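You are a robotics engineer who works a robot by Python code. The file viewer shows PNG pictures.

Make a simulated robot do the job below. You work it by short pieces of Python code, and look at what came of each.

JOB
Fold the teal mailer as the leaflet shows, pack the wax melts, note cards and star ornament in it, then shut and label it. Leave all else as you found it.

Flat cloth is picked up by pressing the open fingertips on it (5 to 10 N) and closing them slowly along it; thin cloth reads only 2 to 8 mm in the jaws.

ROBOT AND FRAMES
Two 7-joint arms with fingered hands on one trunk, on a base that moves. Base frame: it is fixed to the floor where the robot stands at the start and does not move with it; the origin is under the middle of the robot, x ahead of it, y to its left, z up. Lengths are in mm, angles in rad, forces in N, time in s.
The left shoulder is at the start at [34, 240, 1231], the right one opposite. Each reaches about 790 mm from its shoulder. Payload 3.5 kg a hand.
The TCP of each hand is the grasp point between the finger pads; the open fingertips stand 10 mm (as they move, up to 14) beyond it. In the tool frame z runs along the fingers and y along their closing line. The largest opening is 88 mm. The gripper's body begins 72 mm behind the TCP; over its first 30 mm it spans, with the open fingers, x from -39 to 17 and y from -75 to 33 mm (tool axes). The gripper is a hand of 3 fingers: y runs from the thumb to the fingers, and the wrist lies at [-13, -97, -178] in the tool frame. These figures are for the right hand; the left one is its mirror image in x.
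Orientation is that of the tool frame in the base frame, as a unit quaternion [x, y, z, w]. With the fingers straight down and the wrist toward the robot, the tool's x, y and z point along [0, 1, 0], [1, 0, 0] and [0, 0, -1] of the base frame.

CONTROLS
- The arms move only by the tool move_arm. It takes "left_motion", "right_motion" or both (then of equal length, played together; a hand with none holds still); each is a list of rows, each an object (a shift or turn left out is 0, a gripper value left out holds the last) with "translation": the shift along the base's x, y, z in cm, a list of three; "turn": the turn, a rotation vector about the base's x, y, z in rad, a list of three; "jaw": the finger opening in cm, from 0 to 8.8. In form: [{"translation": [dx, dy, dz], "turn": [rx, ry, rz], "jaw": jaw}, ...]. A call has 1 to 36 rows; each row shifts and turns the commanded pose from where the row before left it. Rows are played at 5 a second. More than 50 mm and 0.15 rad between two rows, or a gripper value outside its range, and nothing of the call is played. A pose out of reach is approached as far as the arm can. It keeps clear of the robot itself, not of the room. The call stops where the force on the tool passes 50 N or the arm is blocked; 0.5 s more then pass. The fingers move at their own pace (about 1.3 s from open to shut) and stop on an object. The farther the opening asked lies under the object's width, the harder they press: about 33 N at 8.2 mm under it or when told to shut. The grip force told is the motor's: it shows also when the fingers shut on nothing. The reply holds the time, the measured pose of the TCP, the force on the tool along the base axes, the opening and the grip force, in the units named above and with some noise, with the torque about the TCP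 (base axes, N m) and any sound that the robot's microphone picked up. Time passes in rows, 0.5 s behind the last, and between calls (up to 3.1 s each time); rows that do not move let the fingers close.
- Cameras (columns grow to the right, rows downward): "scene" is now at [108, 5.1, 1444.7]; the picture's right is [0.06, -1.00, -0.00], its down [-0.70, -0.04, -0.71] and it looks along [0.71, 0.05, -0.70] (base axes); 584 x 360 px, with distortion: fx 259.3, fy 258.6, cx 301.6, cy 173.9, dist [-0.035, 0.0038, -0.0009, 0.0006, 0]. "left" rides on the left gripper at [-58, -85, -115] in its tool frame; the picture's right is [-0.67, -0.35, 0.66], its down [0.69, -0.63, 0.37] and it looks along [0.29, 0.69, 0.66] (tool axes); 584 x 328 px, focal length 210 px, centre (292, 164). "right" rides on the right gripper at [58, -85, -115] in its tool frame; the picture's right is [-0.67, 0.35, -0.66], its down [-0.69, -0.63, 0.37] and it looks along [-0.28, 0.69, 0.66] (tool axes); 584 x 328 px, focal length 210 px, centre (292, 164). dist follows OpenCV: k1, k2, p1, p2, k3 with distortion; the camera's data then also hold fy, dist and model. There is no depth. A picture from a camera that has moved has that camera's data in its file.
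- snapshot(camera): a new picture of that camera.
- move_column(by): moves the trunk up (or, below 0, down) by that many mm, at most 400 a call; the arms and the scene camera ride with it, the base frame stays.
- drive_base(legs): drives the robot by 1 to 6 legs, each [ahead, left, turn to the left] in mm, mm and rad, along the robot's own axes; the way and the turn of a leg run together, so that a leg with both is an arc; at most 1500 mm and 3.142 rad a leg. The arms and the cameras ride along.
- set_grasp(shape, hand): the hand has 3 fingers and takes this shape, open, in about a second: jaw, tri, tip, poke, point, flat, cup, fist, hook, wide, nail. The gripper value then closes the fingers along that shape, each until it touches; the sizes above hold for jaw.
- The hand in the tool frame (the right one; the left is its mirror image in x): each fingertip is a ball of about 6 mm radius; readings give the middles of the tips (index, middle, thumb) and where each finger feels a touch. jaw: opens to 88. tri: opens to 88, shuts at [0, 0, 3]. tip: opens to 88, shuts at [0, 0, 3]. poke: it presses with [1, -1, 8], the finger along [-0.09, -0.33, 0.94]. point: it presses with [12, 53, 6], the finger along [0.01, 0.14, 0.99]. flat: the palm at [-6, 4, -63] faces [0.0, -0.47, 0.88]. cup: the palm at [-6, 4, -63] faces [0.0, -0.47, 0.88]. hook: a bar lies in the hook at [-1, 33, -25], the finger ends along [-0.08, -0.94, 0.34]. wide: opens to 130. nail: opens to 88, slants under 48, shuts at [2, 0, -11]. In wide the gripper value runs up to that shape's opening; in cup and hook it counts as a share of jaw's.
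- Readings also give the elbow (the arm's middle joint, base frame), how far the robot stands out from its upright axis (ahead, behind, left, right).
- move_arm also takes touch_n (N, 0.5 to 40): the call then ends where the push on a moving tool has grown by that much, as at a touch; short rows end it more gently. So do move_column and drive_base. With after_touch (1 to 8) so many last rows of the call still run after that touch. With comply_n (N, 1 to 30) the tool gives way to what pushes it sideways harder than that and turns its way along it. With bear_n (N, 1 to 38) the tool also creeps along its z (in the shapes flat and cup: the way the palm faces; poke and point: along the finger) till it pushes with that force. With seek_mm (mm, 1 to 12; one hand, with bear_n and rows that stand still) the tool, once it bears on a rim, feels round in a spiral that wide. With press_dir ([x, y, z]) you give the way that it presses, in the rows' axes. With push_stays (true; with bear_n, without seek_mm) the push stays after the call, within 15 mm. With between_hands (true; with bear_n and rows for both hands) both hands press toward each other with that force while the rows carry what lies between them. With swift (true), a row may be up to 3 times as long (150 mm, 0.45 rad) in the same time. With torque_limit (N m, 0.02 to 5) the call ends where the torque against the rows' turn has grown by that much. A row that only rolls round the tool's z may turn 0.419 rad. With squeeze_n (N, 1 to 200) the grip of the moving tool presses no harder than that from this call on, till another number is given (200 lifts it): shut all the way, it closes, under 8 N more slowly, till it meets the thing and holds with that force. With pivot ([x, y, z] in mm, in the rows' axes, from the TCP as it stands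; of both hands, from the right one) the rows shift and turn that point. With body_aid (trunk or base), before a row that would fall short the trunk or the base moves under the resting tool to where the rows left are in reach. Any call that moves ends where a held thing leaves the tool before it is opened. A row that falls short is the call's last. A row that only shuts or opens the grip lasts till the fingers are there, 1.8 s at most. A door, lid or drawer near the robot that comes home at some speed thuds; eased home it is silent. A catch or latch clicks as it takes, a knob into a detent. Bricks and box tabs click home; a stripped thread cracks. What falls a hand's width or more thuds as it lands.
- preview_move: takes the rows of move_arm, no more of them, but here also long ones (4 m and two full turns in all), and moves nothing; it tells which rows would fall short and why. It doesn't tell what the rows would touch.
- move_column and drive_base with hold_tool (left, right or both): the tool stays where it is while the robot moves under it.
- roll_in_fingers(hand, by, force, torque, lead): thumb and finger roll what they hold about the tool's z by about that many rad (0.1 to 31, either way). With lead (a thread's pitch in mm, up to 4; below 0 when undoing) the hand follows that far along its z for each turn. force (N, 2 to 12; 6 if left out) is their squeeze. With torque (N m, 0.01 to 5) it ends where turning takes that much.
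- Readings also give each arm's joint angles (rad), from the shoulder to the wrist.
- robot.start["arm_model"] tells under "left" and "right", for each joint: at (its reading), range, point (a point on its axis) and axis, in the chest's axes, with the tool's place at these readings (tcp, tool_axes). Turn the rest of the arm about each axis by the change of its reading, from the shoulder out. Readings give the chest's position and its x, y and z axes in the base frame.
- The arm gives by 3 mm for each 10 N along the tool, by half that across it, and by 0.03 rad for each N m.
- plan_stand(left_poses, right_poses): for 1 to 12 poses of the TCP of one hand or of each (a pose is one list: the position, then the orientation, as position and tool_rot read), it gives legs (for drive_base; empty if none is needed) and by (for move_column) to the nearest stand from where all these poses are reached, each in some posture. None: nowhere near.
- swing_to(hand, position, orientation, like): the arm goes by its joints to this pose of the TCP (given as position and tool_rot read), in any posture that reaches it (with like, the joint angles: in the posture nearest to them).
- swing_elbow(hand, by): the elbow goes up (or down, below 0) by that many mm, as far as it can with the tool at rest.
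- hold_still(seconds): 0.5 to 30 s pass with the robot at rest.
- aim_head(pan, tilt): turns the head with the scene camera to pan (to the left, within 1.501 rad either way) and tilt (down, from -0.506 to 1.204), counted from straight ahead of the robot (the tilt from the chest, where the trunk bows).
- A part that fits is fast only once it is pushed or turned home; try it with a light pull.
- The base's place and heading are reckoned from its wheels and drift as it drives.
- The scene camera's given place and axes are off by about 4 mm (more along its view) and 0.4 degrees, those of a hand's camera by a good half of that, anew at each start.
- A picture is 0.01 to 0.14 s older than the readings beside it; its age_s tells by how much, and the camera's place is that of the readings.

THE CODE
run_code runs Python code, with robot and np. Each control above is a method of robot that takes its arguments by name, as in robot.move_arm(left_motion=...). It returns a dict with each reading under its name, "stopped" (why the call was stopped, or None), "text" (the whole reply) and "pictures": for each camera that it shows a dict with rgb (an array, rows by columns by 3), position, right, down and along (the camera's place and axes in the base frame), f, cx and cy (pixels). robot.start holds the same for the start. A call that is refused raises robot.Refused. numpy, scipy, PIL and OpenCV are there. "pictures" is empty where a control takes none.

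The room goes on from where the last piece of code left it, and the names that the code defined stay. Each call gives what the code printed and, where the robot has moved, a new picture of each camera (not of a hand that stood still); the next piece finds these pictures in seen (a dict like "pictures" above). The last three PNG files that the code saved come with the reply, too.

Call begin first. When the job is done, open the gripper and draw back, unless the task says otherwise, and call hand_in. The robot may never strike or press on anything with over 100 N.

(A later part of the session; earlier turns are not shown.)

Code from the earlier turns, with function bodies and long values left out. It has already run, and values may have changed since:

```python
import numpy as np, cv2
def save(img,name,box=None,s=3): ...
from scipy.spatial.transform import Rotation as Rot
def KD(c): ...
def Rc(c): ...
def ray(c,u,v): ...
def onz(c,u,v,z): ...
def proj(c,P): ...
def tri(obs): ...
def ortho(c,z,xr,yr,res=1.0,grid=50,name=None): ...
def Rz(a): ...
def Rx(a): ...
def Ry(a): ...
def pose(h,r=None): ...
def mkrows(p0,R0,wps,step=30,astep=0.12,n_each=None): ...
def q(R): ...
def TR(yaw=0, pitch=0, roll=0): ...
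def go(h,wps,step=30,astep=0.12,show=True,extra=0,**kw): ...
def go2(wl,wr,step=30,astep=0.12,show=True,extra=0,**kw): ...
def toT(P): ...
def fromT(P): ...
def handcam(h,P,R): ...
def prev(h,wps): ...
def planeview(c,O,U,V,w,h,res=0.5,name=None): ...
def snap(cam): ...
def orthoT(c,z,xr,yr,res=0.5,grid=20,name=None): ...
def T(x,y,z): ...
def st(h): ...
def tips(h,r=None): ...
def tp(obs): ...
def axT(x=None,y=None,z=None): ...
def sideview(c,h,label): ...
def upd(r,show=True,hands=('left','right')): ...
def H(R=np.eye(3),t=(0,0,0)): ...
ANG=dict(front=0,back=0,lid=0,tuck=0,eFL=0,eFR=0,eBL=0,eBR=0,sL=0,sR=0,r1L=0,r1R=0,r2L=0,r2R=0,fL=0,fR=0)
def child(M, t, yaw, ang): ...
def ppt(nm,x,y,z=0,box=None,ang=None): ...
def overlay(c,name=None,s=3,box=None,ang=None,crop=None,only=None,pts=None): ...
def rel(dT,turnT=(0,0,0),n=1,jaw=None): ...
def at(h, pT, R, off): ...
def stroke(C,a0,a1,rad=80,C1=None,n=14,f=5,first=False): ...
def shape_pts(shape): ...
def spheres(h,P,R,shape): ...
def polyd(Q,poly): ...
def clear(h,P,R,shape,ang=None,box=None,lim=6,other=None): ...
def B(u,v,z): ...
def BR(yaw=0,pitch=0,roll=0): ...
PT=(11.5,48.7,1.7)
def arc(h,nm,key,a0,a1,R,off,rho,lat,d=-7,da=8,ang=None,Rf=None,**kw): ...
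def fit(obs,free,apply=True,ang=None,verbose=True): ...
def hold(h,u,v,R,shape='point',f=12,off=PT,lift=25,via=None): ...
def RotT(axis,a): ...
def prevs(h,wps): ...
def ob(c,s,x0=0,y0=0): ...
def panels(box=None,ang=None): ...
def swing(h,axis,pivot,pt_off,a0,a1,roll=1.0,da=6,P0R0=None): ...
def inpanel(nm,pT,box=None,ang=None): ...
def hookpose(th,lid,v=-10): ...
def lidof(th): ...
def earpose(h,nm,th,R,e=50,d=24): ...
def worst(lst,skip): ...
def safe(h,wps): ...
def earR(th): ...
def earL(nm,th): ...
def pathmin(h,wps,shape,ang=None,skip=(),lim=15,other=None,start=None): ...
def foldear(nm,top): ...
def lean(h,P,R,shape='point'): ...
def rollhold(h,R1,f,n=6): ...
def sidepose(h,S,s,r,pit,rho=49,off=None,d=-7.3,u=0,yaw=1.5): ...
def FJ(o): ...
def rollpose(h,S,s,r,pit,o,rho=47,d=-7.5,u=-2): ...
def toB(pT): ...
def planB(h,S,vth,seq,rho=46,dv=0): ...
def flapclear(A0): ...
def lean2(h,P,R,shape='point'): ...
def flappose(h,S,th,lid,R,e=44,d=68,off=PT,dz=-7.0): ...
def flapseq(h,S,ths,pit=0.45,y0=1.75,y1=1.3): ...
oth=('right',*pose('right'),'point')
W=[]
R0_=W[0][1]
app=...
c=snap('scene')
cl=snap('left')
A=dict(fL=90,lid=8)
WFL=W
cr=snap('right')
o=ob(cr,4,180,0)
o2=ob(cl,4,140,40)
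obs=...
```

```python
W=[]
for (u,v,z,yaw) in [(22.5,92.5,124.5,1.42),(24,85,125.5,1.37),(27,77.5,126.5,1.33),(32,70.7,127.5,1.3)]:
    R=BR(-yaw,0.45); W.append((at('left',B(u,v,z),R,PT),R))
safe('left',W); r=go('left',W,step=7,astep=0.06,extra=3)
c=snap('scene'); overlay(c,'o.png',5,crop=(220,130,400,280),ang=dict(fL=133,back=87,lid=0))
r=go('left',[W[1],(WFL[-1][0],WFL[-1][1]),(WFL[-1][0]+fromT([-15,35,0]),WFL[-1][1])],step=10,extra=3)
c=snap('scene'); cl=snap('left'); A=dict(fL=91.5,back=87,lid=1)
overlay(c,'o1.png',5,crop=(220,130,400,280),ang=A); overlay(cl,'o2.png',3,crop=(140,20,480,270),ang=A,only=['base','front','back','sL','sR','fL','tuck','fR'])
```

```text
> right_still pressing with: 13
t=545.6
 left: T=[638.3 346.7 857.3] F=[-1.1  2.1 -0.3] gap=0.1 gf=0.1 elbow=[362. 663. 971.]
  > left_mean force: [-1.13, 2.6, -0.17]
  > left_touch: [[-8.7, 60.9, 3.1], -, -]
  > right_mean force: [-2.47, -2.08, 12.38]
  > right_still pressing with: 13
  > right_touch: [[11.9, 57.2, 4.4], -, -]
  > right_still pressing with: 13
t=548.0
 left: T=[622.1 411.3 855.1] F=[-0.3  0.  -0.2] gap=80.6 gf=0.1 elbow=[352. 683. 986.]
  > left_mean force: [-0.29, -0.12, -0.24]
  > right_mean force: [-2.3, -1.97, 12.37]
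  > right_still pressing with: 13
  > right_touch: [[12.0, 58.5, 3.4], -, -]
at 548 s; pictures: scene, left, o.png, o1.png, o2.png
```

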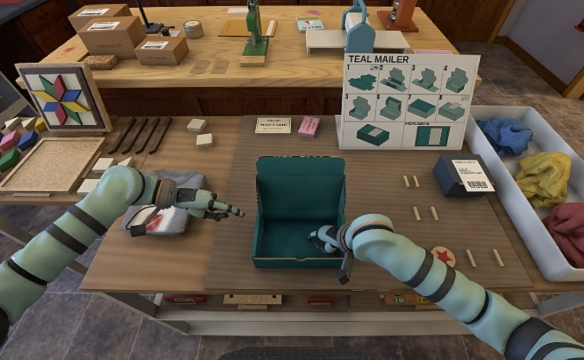

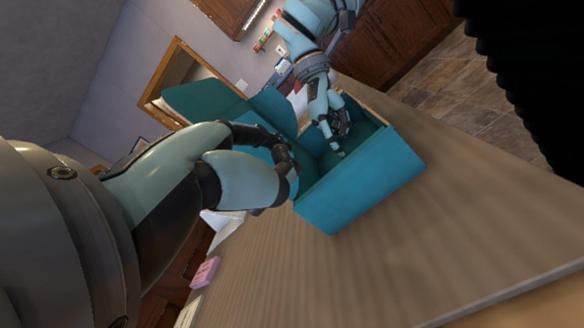

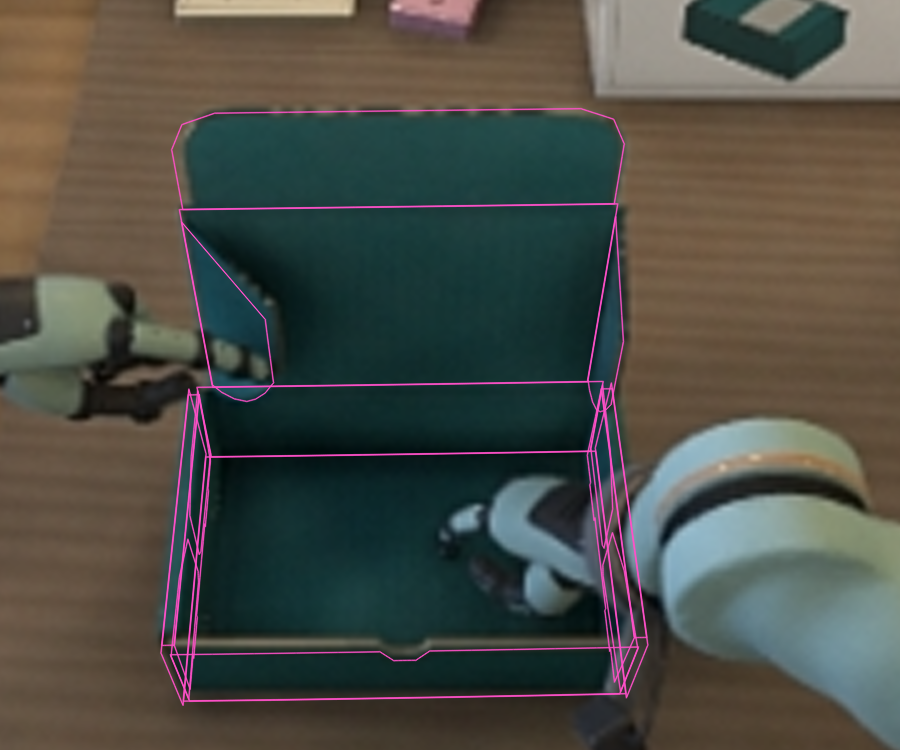

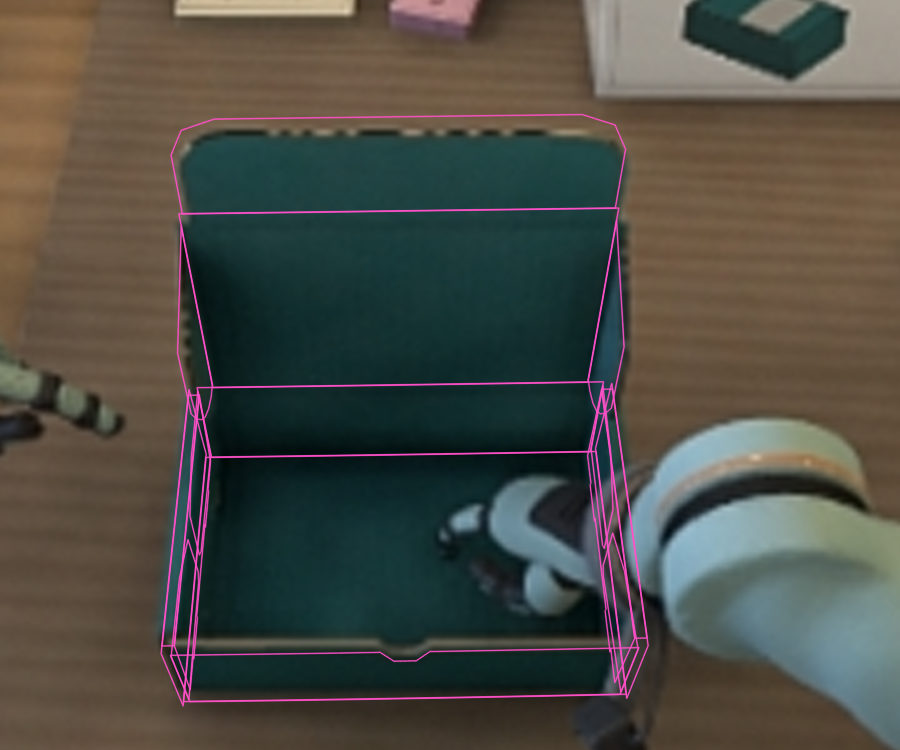

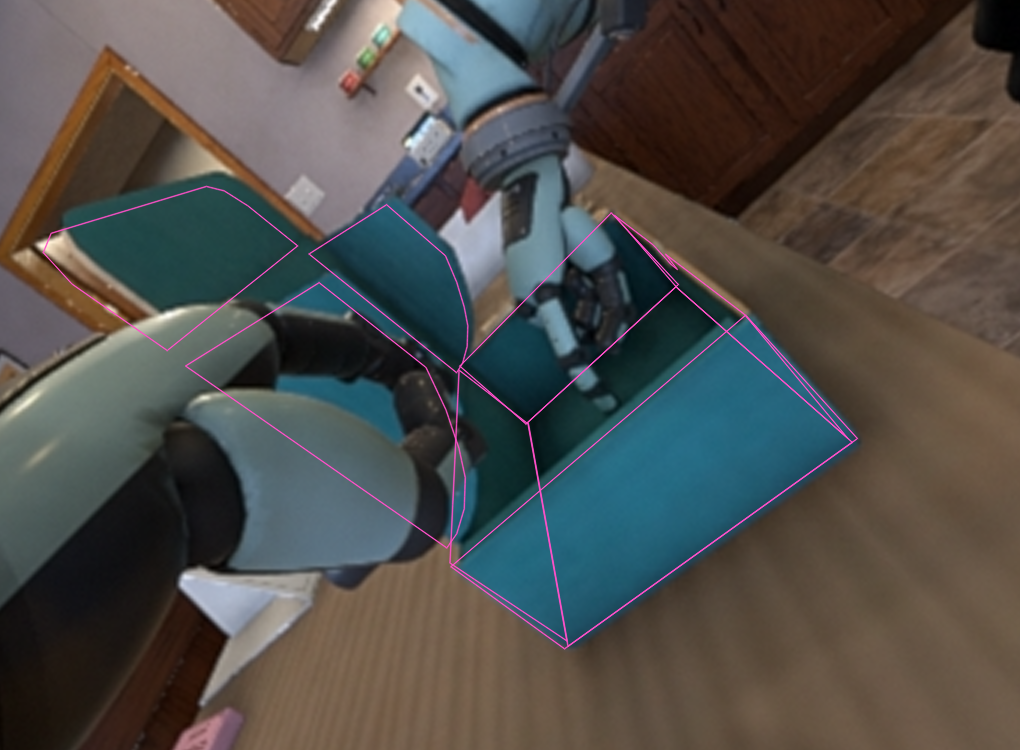

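```python
ANG.update(fL=94,fR=91.5,back=87.5,lid=3,front=89,sL=89,sR=89)
oth=('right',*pose('right'),'point')
def tuckpinch(h,th,lid,pit,t=30,v=45,roll=-0.15):
    A=dict(tuck=th,lid=lid); R=BR(0,pit,roll)
    p=ppt('tuck',t,v,0,ang=A)
    return (T(*p)-R@np.array([0,0,2.]),R),A
print(toB(ppt('tuck',30,45,0)),toB(ppt('tuck',0,45,0)))
TS=[]
for th,lid,pit in [(0,3,0.0),(3,3,0.25),(8,3,0.5),(18,3,0.72),(30,3,0.92),(42,2,1.08),(55,1,1.18),(68,0,1.22),(78,-2,1.22),(88,-4,1.22)]:
    (P,R),A=tuckpinch('left',th,lid,pit); TS.append((P,R))
    print(th,toB(toT(P)).round(1),[x for x in clear('left',P,R,('jaw',0),A,lim=12,other=oth) if x[0]!='tuck' or x[1] not in('idx3','mid3','th3')])
P0_,R0_=TS[0]
app=[(T(*B(0,150,230)),BR(-0.7,0.3,-0.05),40),(P0_+fromT([-50,10,60]),R0_,40),(P0_+fromT([0,0,50]),R0_,40),(P0_,R0_,40)]
print(prevs('left',app+TS)); print(pathmin('left',app,('jaw',40),other=oth))
```

```text
[ 68.408  45.    226.432] [ 68.67   45.    196.434]
0 [ 68.4  45.3 228.4] [('tuck', 'idx1', 5.8), ('tuck', 'idx2', 0.1), ('tuck', 'mid2', 9.1), ('tuck', 'th2', 3.8)]
3 [ 66.3  45.3 228.3] [('tuck', 'idx1', 2.1), ('tuck', 'idx2', -2.7), ('tuck', 'mid2', 7.3), ('tuck', 'th2', 7.1)]
8 [ 63.3  45.3 227.8] [('tuck', 'idx1', 1.0), ('tuck', 'idx2', -6.1), ('tuck', 'mid1', 10.7), ('tuck', 'mid2', 5.4), ('tuck', 'th2', 9.3)]
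18 [ 57.8  45.3 226.4] [('tuck', 'idx1', 1.1), ('tuck', 'idx2', -7.1), ('tuck', 'mid1', 9.7), ('tuck', 'mid2', 4.8), ('tuck', 'th2', 9.9)]
30 [ 51.9  45.3 223.5] [('tuck', 'idx1', 1.1), ('tuck', 'idx2', -6.9), ('tuck', 'mid1', 9.9), ('tuck', 'mid2', 4.9), ('tuck', 'th2', 9.8)]
42 [ 49.3  45.3 219.8] [('tuck', 'idx1', 1.0), ('tuck', 'idx2', -6.2), ('tuck', 'mid1', 10.7), ('tuck', 'mid2', 5.3), ('tuck', 'th2', 9.4)]
55 [ 47.3  45.3 215. ] [('tuck', 'idx1', 1.4), ('tuck', 'idx2', -3.9), ('tuck', 'mid2', 6.6), ('tuck', 'th2', 7.9)]
68 [ 46.4  45.3 209.4] [('tuck', 'idx1', 4.0), ('tuck', 'idx2', -1.0), ('tuck', 'mid2', 8.4), ('tuck', 'th2', 5.3), ('other', 'cam/cam', 38.4)]
78 [ 49.5  45.3 205.2] [('tuck', 'idx1', 7.0), ('tuck', 'idx2', 0.8), ('tuck', 'mid2', 9.4), ('tuck', 'th2', 2.9), ('other', 'cam/cam', 38.1)]
88 [ 53.1  45.3 200.7] [('tuck', 'idx1', 10.5), ('tuck', 'idx2', 2.4), ('tuck', 'mid2', 10.2), ('tuck', 'th2', 0.2), ('other', 'cam/cam', 38.3)]
every row is in reach
{}
at 548 s; pictures: scene
```

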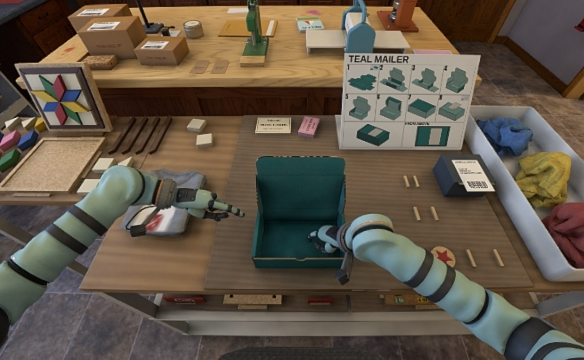

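```python
PL,RL=pose('left'); go('left',[(PL+fromT([-15,15,45]),RL)],show=False)
upd(robot.set_grasp(shape='jaw',hand='left'),False)
safe('left',app); print(pathmin('left',app[:1],('jaw',88),other=oth))
r=go('left',app[:3],step=30)
c=snap('scene'); cl=snap('left'); overlay(cl,'o2.png',2)
```

```text
> right_still pressing with: 13
  > right_still pressing with: 13
  > right_still pressing with: 13
{}
  > right_still pressing with: 13
t=553.6
 left: T=[ 675.8  275.8 1027.4] F=[ 0.1 -0.3 -0.4] gap=39.7 gf=0.2 elbow=[ 519.  580. 1118.]
  > right_still pressing with: 13
  > right_touch: [[12.3, 57.6, 4.4], -, -]
at 554 s; pictures: scene, right, left, o2.png
```

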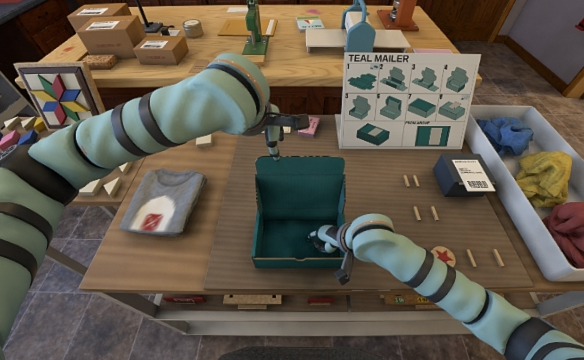

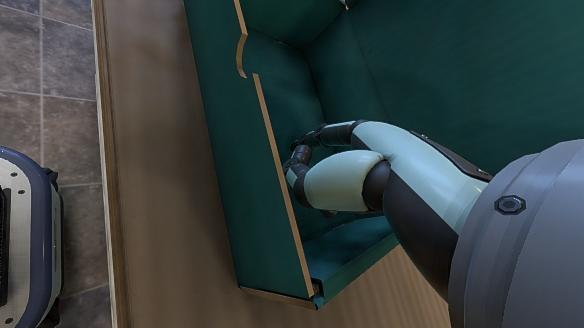

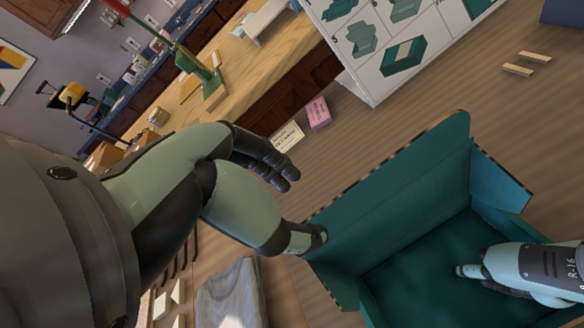

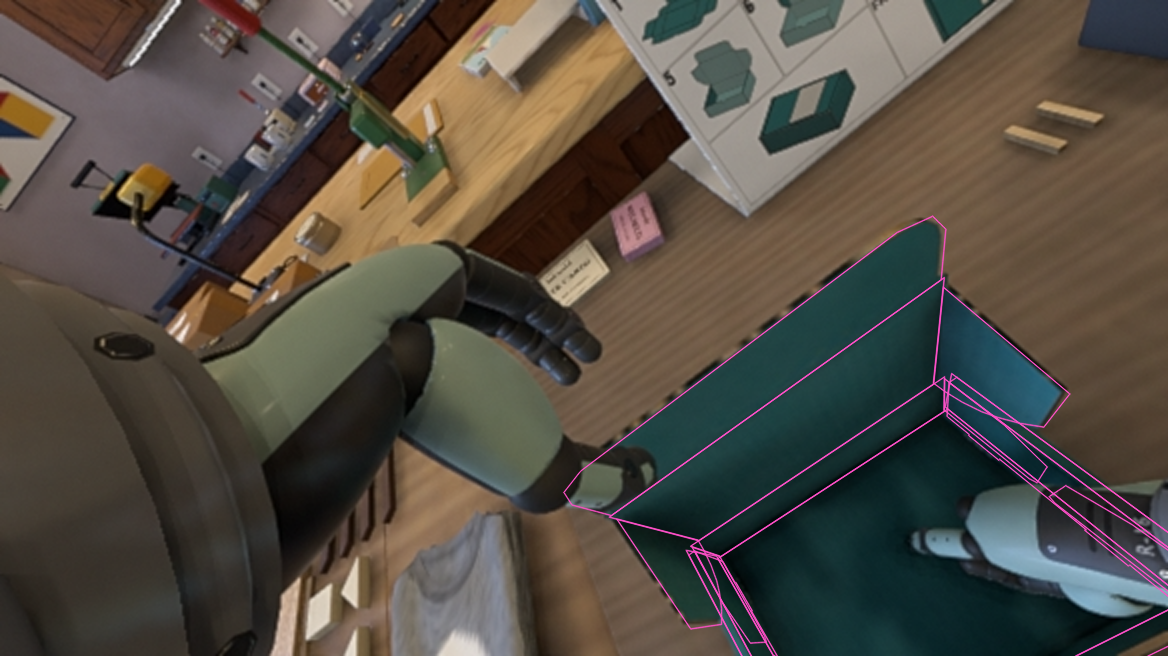

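```python
CL_goods1=cl
r=go('left',app[3:],step=15,show=False,touch_n=4)
r=upd(robot.move_arm(left_motion=[{'jaw':0}]+[{}]*2,squeeze_n=25),True,('left',))
r=go('left',TS[1:6],step=8,astep=0.06,extra=3)
c=snap('scene'); cl=snap('left'); A=dict(tuck=42,lid=2)
overlay(cl,'o2.png',2,ang=A); overlay(c,'o1.png',4,crop=(200,110,400,280),ang=A)
```

```text
> right_still pressing with: 13
  > right_still pressing with: 13
t=559.0
 left: T=[676.7 276.6 978.8] F=[-0.9 -0.4  1. ] gap=0.0 gf=25.1 elbow=[ 507.  586. 1078.]
  > left_mean force: [-0.08, -0.16, 0.11]
  > left_touch: [[-5.3, -1.0, 2.8], [11.2, -0.9, 1.7], [-0.3, -4.1, 1.7]]
  > right_mean force: [-0.57, -0.37, 12.69]
  > right_still pressing with: 13
  > right_touch: [[11.2, 56.2, 4.0], -, -]
  > right_still pressing with: 13
t=564.0
 left: T=[656.5 276.4 969.2] F=[-3.  -1.8  4.2] gap=0.0 gf=25.3 elbow=[ 464.  597. 1012.]
  > left_mean force: [-2.73, -1.42, 4.59]
  > left_touch: [[-4.5, 0.3, 1.8], [9.2, 0.1, 2.2], [0.5, -2.9, 2.0]]
  > right_mean force: [-0.12, 1.01, 12.8]
  > right_still pressing with: 13
  > right_touch: [[12.4, 57.5, 3.7], -, -]
at 564 s; pictures: scene, left, o2.png, o1.png
```

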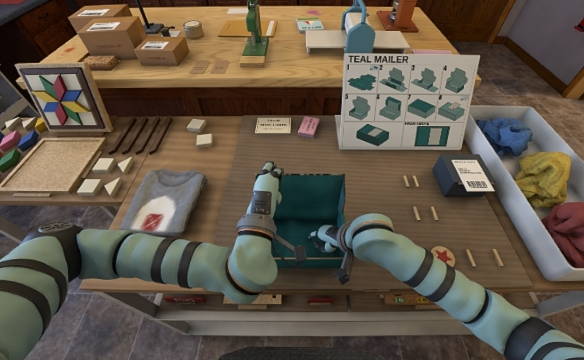

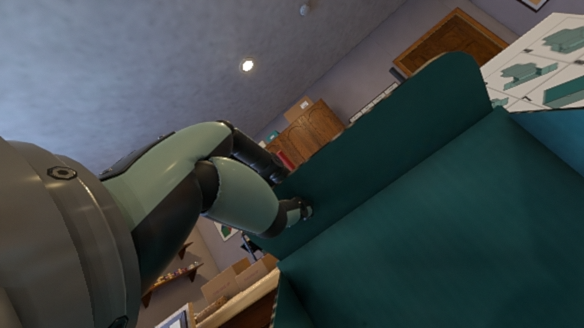

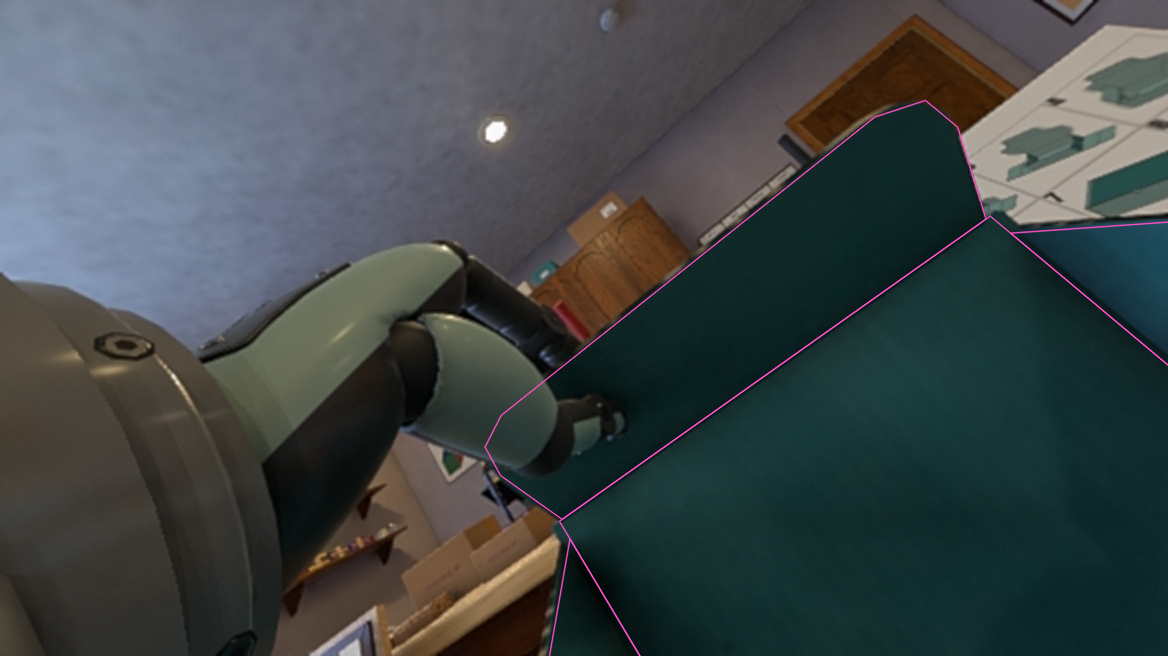

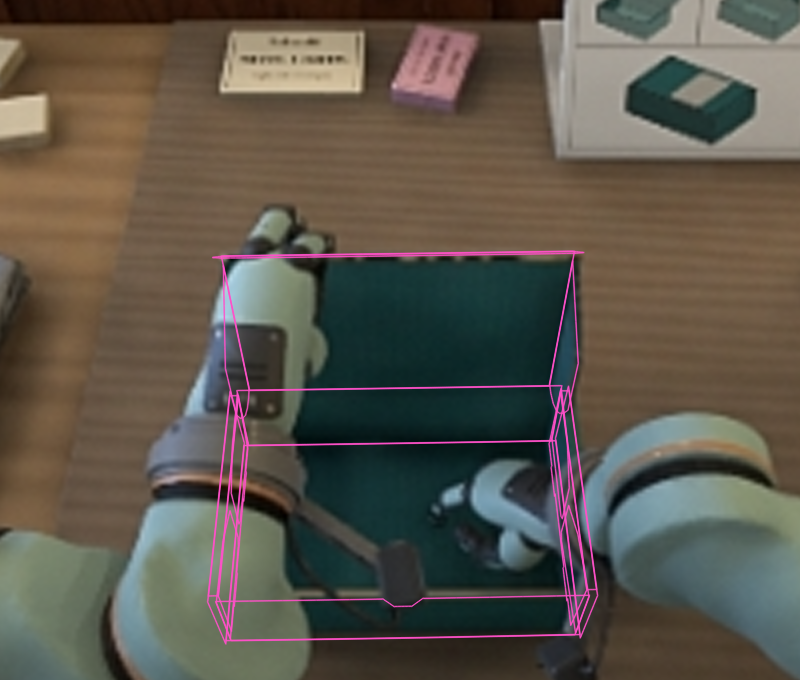

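```python
r=go('left',TS[6:],step=5,astep=0.06,extra=3)
c=snap('scene'); cl=snap('left'); A=dict(tuck=88,lid=-4)
overlay(cl,'o2.png',2,ang=A); overlay(c,'o1.png',4,crop=(200,110,400,280),ang=A)
```

```text
> right_still pressing with: 13
t=566.3
 left: T=[662.  277.2 952.3] F=[-0.6  0.8  9. ] gap=0.0 gf=25.0 elbow=[461. 587. 997.]
  > left_mean force: [-0.69, 0.71, 8.88]
  > left_touch: [[-5.0, -0.1, 2.9], [9.4, -0.2, 2.5], [1.1, -3.1, 0.7]]
  > right_mean force: [1.44, 1.56, 13.43]
  > right_still pressing with: 13
  > right_touch: [[11.5, 57.0, 3.7], -, -]
at 566 s; pictures: scene, right, left, o2.png, o1.png
```

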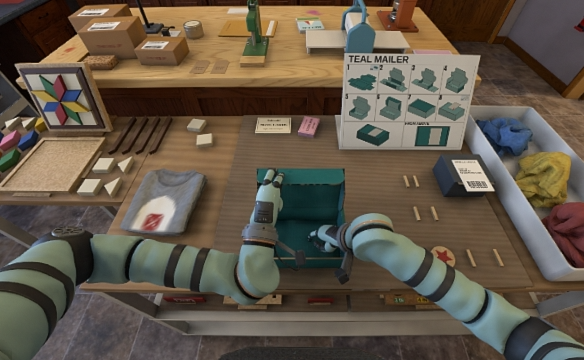

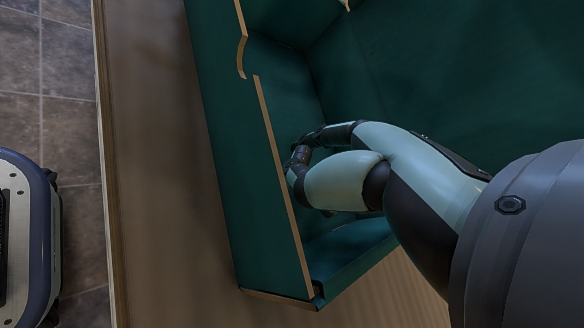

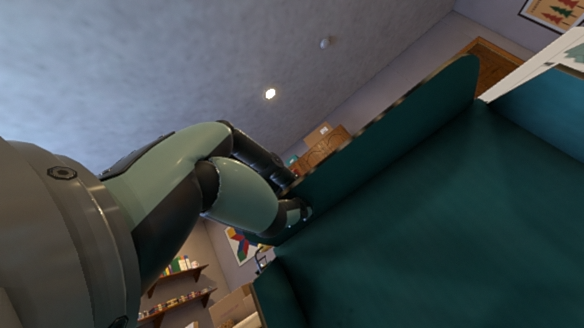

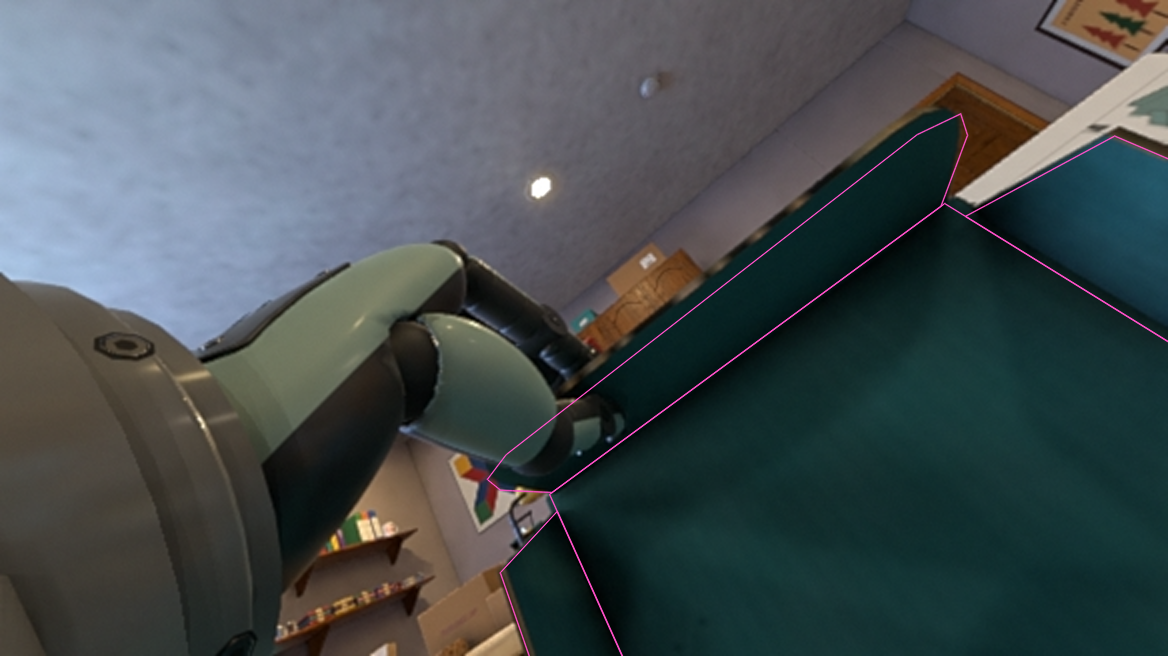

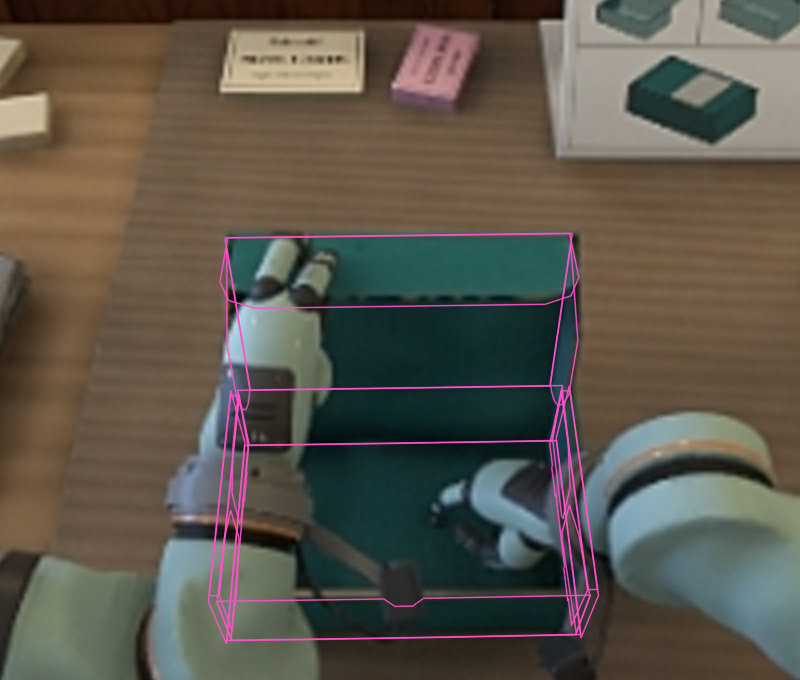

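```python
TS2=[]
for th,lid,pit in [(97,-5,1.28),(106,-6,1.33)]:
    (P,R),A=tuckpinch('left',th,lid,pit); TS2.append((P,R))
    print(th,toB(toT(P)).round(1),[x for x in clear('left',P,R,('jaw',0),A,lim=15,other=oth) if x[0]!='tuck' or x[1] not in('idx3','mid3','th3')])
safe('left',TS2); r=go('left',TS2,step=4,astep=0.05,extra=3)
cl=snap('left'); A=dict(tuck=101,lid=-6); overlay(cl,'o.png',2,ang=A)
(Pb,Rb),A=tuckpinch('left',70,-2,1.2)
r=go('left',[TS[-1],(Pb,Rb)],step=5,astep=0.05,extra=3)
r=upd(robot.move_arm(left_motion=[{'jaw':3.6}]+[{}]*2),False)
PL,RL=pose('left'); W=[(PL-RL@np.array([0,0,50.]),RL),(PL+fromT([-70,70,40]),BR(-0.5,0.9,-0.1))]
print(pathmin('left',W,('jaw',36),A,other=oth)); safe('left',W); r=go('left',W,step=20)
c=snap('scene'); cl=snap('left'); A=dict(tuck=67,lid=0)
overlay(cl,'o2.png',2,ang=A); overlay(c,'o1.png',4,crop=(200,110,400,280),ang=A)
```

```text
97 [ 55.   45.3 196.1] [('tuck', 'idx1', 12.5), ('tuck', 'idx2', 3.2), ('tuck', 'mid2', 10.4), ('tuck', 'th2', -1.5), ('other', 'cam/cam', 38.3)]
106 [ 57.5  45.3 191.6] [('tuck', 'idx1', 14.8), ('tuck', 'idx2', 4.0), ('tuck', 'mid2', 10.6), ('tuck', 'th2', -3.4)]
  > right_still pressing with: 13
t=568.0
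 left: T=[666.4 276.5 941.7] F=[ 0.8  2.5 15. ] gap=0.0 gf=25.6 elbow=[456. 581. 988.]
  > left_mean force: [0.85, 2.14, 15.01]
  > left_touch: [[-5.2, 0.3, 4.0], [11.4, 2.1, 6.6], [1.2, -4.4, 1.3]]
  > right_mean force: [0.72, 1.51, 13.36]
  > right_still pressing with: 13
  > right_touch: [[11.5, 56.7, 4.0], -, -]
  > right_still pressing with: 13
t=569.7
 left: T=[660.1 276.2 954.6] F=[-0.7  0.4  3.3] gap=0.0 gf=25.5 elbow=[ 460.  592. 1003.]
  > left_mean force: [-0.74, 0.26, 2.65]
  > left_touch: [[-5.1, -1.1, 3.3], [9.4, -1.1, 3.6], [-0.1, -3.4, 1.8]]
  > right_mean force: [0.93, 0.99, 12.76]
  > right_still pressing with: 13
  > right_touch: [[11.7, 57.4, 3.7], -, -]
  > right_still pressing with: 13
{'tuck': ('idx2', 9.2, 0)}
  > right_still pressing with: 13
t=574.0
 left: T=[590.3 348.2 992.7] F=[-0.1 -1.6 -0.5] gap=36.5 gf=0.1 elbow=[ 478.  660. 1239.]
  > right_still pressing with: 13
  > right_touch: [[11.8, 55.6, 4.5], -, -]
at 574 s; pictures: scene, left, o.png, o2.png, o1.png
```

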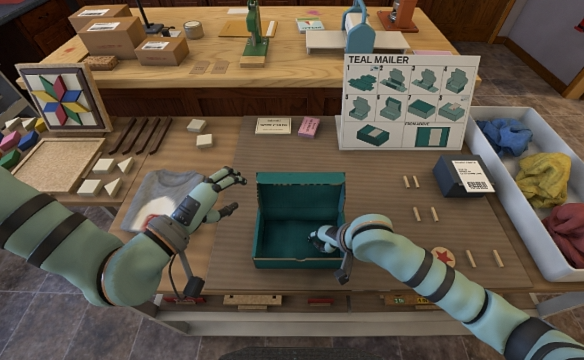

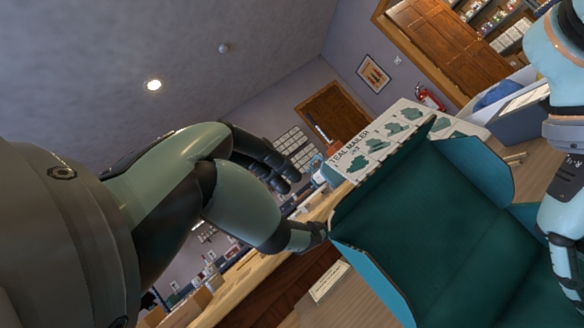

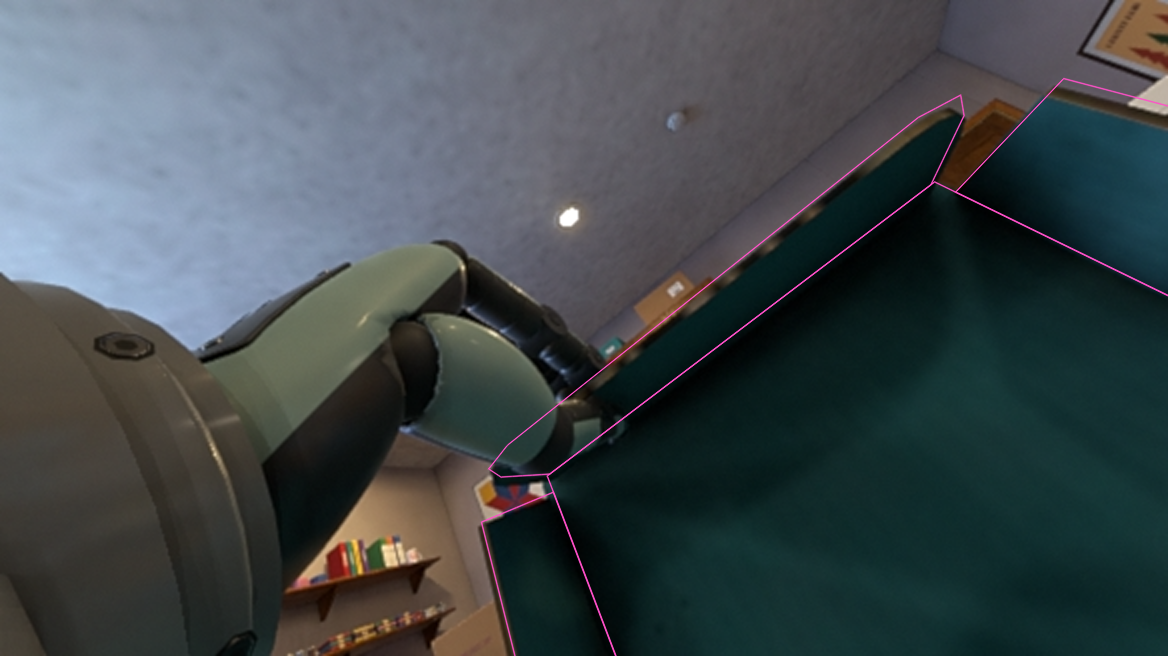

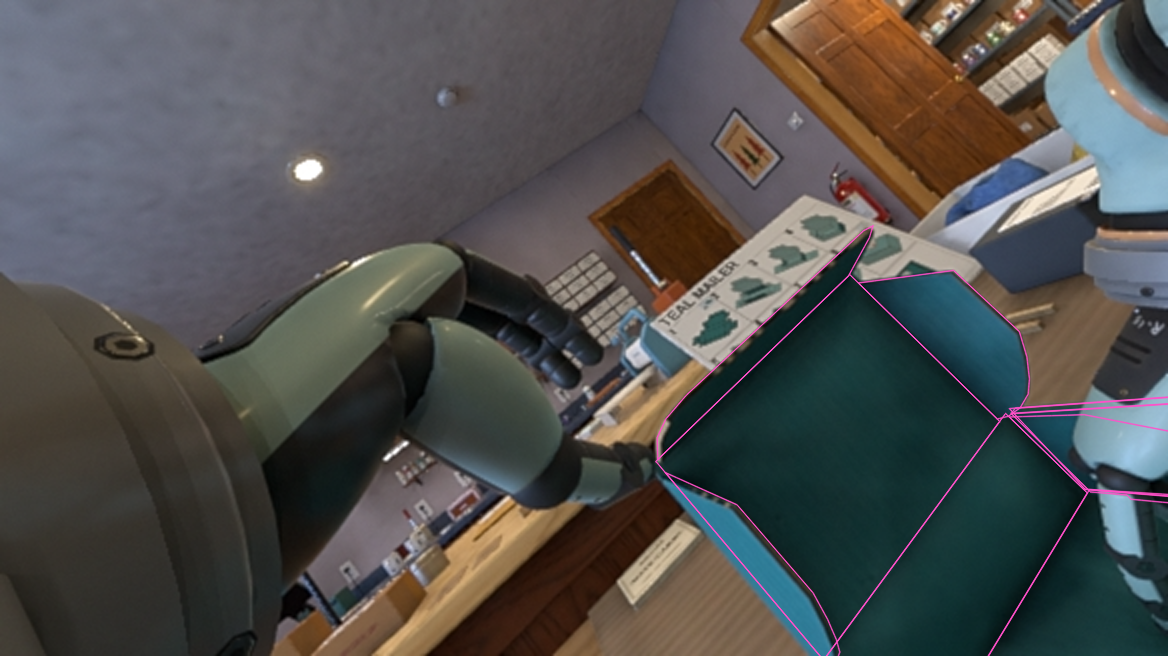

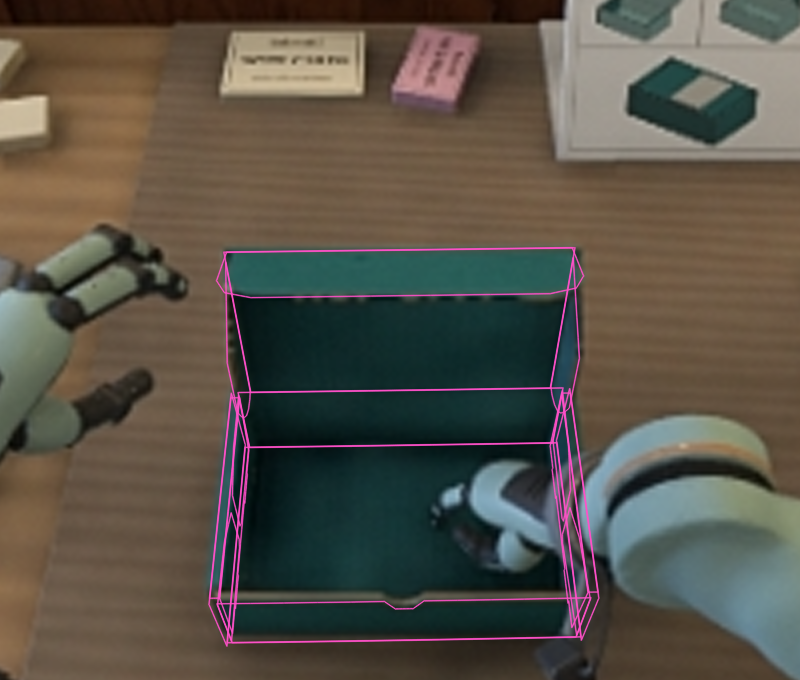

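```python
ANG.update(tuck=69,lid=0)
Pr,Rr=pose('right')
W=[(Pr+fromT([-5,0,75]),Rr),(T(*B(-40,-170,130)),BR(0.7,0.2))]
print(pathmin('right',W,'point')); safe('right',W); r=go('right',W,step=25)
print(r['text'])
c=snap('scene')
orthoT(c,757,(980,1160),(130,430),0.3,20,'o.png'); orthoT(c,774,(980,1160),(130,430),0.3,20,'o1.png')
orthoT(CL_goods1,757,(980,1160),(130,430),0.3,20,'o2.png');
```

```text
{'base': ('idx3', 6.8, 0), 'front': ('th1', 13.7, 0), 'table': ('idx3', 8.8, 0)}
t=576.6
 right: T=[571.9  58.4 872.5] F=[-1.1  0.6  0.3] gap=80.7 gf=0.1 elbow=[ 287. -236.  968.]
t: 576.6
left_position: [651.2, 209.3, 993.2]
left_tool_rot: [0.827, 0.358, 0.143, 0.41]
left_wrist_force: [0.4, -0.3, 0.9]
left_moment: [-0.01, -0.01, 0.0]
left_finger_gap: 36.5
left_gripper_force: 0.1
left_shape: jaw
left_fingertips: [[-4.9, 24.3, 3.1], [9.2, 23.9, 3.1], [-0.1, -25.0, 1.7]]
left_joint angles: [1.738, 1.141, -2.388, 2.513, -0.391, -1.662, 2.878]
left_elbow: [602.9, 541.7, 1233.7]
right_position: [570.9, -67.2, 872.5]
right_tool_rot: [0.51, 0.856, 0.071, 0.046]
right_wrist_force: [-1.0, 0.8, 0.3]
right_moment: [-0.02, 0.01, -0.01]
right_finger_gap: 80.7
right_gripper_force: 0.1
right_shape: point
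right_fingertips: [[11.2, 51.8, -0.3], [-7.4, -5.8, -48.9], [15.4, 26.2, -23.5]]
right_joint angles: [0.208, 0.876, -0.379, 2.334, 1.086, -1.25, 0.529]
right_elbow: [229.1, -292.3, 968.0]
right joints allow a turn about the tool's z of: [1.571, -4.712]
trunk travel left (down, up): [-246.0, 208.0]
robot x, y, heading: [227.6, 181.8, -0.215]
stands out: [440.0, 232.0, 503.0, 537.0]
chest position: [236.0, 181.3, 1169.8]
chest axes: [[0.9689, -0.2174, -0.1181], [0.219, 0.9757, 0.0002], [0.1152, -0.0261, 0.993]]
head pan, tilt: [0.0, 0.75]
at 577 s; pictures: scene, right, o.png, o1.png, o2.png
```

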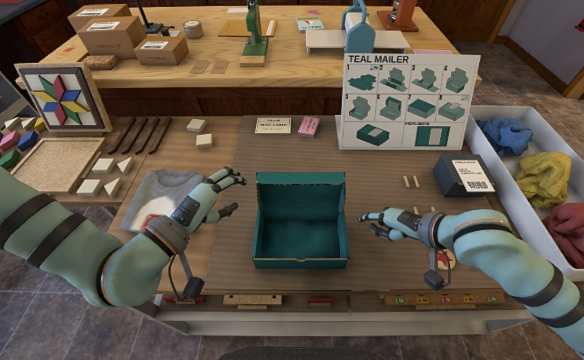

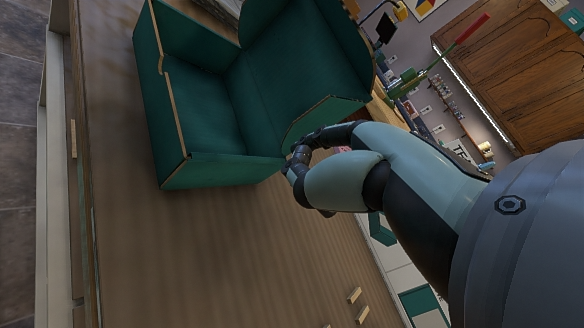

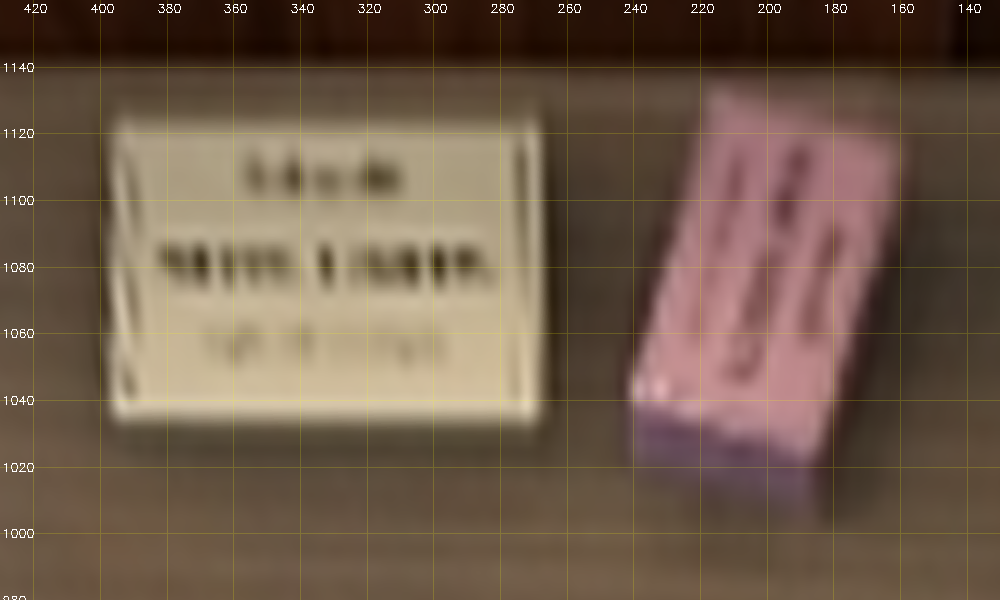

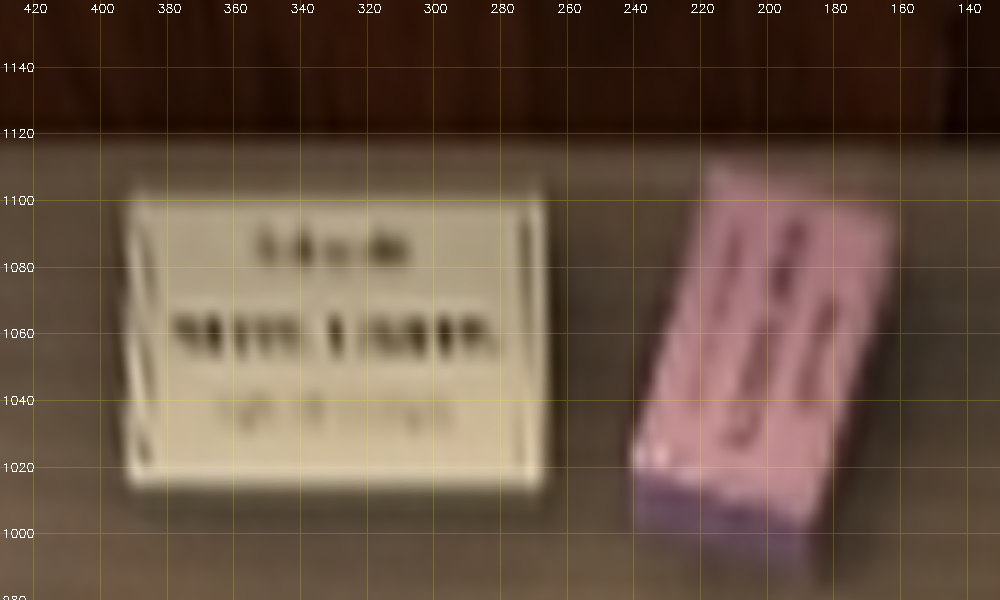

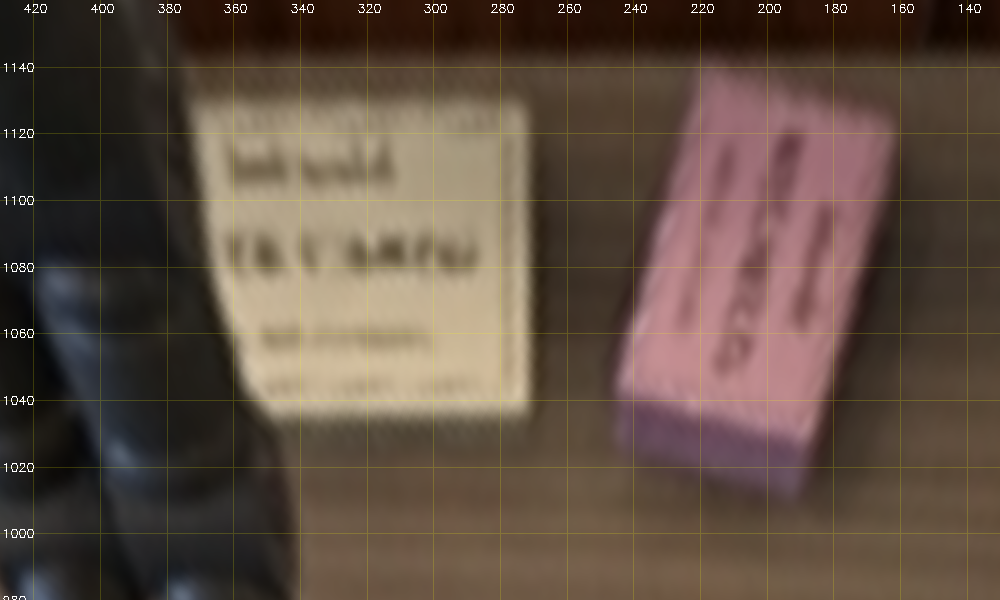

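```python
am=robot.start['arm_model']['left']
for j in (am['joints'] if 'joints' in am else am): print(j)
def pq(P,R): return list(map(float,P))+list(map(float,Rot.from_matrix(R).as_quat()))
cands={'wax tilt .8':(T(1062,206,758),TR(-1.83,0,0.8)),'wax tilt 1.1':(T(1048,210,759),TR(-1.83,0,1.1)),
 'wax drag':(at('left',(1045,210,771),TR(-0.5,0.55),PT),TR(-0.5,0.55)),'cards drag':(at('left',(1060,334,763),TR(-0.3,0.55),PT),TR(-0.3,0.55)),'cards wide':(T(1080,334,750),TR(0,0,0))}
for k,(P,R) in cands.items():
    t=robot.plan_stand(left_poses=[pq(P,R)]); print(k,toT(P+R@np.array([13,-97,-178])).round(),t['text'][:200].replace('\n',' | '))
upd(robot.aim_head(pan=0,tilt=1.2),False); c2=snap('scene'); save(c2['rgb'],'o.png',None,2); upd(robot.aim_head(pan=0,tilt=0.75),False)
```

```text
at
range
point
axis
slides
tcp
tool_axes
wax tilt .8 [972. 330. 891.] legs: [[75.0, 225.0, 0.0], [0.0, 0.0, -1.571]] | by: -200.0
wax tilt 1.1 [925. 343. 851.] legs: [[0.0, 0.0, -0.262]] | by: -200.0
wax drag [865. 336. 848.] legs: [[0.0, 0.0, -0.262]] | by: -200.0
cards drag [859. 422. 840.] legs: [[0.0, 0.0, -0.262]] | by: -200.0
cards wide [983. 347. 928.] legs: [[75.0, 225.0, 0.0], [0.0, 0.0, -1.571]] | by: -200.0
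at 579 s; pictures: scene, o.png
```

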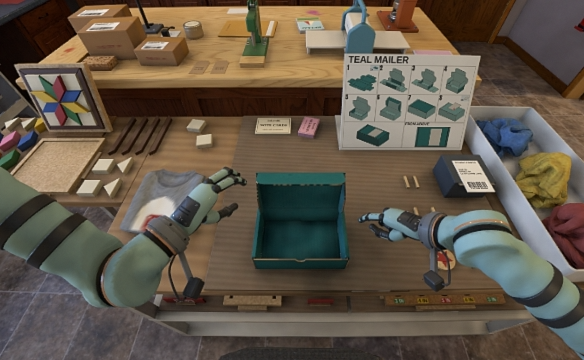

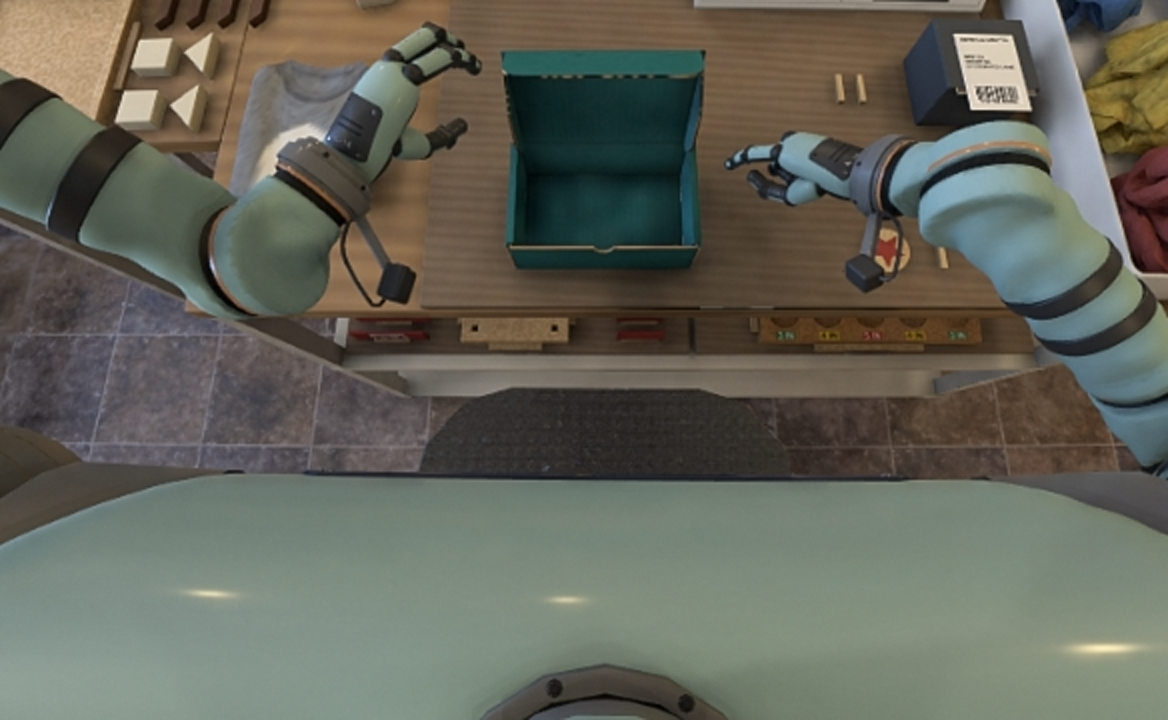

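```python
print({k:np.round(v,2).tolist() for k,v in am.items() if k in('point','range')})
WL=[(T(700,500,1000),TR(-0.4,0.6))]; WRt=[(T(560,20,930),TR(1.2,-0.25))]
safe('left',WL); safe('right',WRt); print(pathmin('left',WL,('jaw',36)),pathmin('right',WRt,'point'))
r=go2(WL,WRt,step=30)
cr=snap('right'); save(cr['rgb'],'o.png',None,2); orthoT(cr,200,(100,620),(-150,600),0.8,50,'o1.png');
```

```text
{'range': [[-1.15, 2.97], [-0.4, 2.57], [-2.57, 2.57], [0.03, 2.51], [-2.86, 2.86], [-2.86, 2.86], [-3.0, 3.0]], 'point': [[38.0, 173.3, 1.1], [43.9, 240.5, 1.9], [68.4, 230.5, -84.5], [152.4, 199.9, -277.5], [234.2, 178.2, -232.3], [366.1, 145.4, -93.4], [401.8, 145.4, -135.2]]}
{} {}
t=581.2
 left: T=[ 701.3  501.4 1000.3] F=[0.3 0.3 0.1] gap=36.5 gf=0.0 elbow=[ 359.  738. 1258.]
 right: T=[558.8  19.9 931.9] F=[-0.1 -1.   0.9] gap=80.7 gf=0.1 elbow=[ 382. -263. 1079.]
at 581 s; pictures: scene, right, left, o.png, o1.png
```

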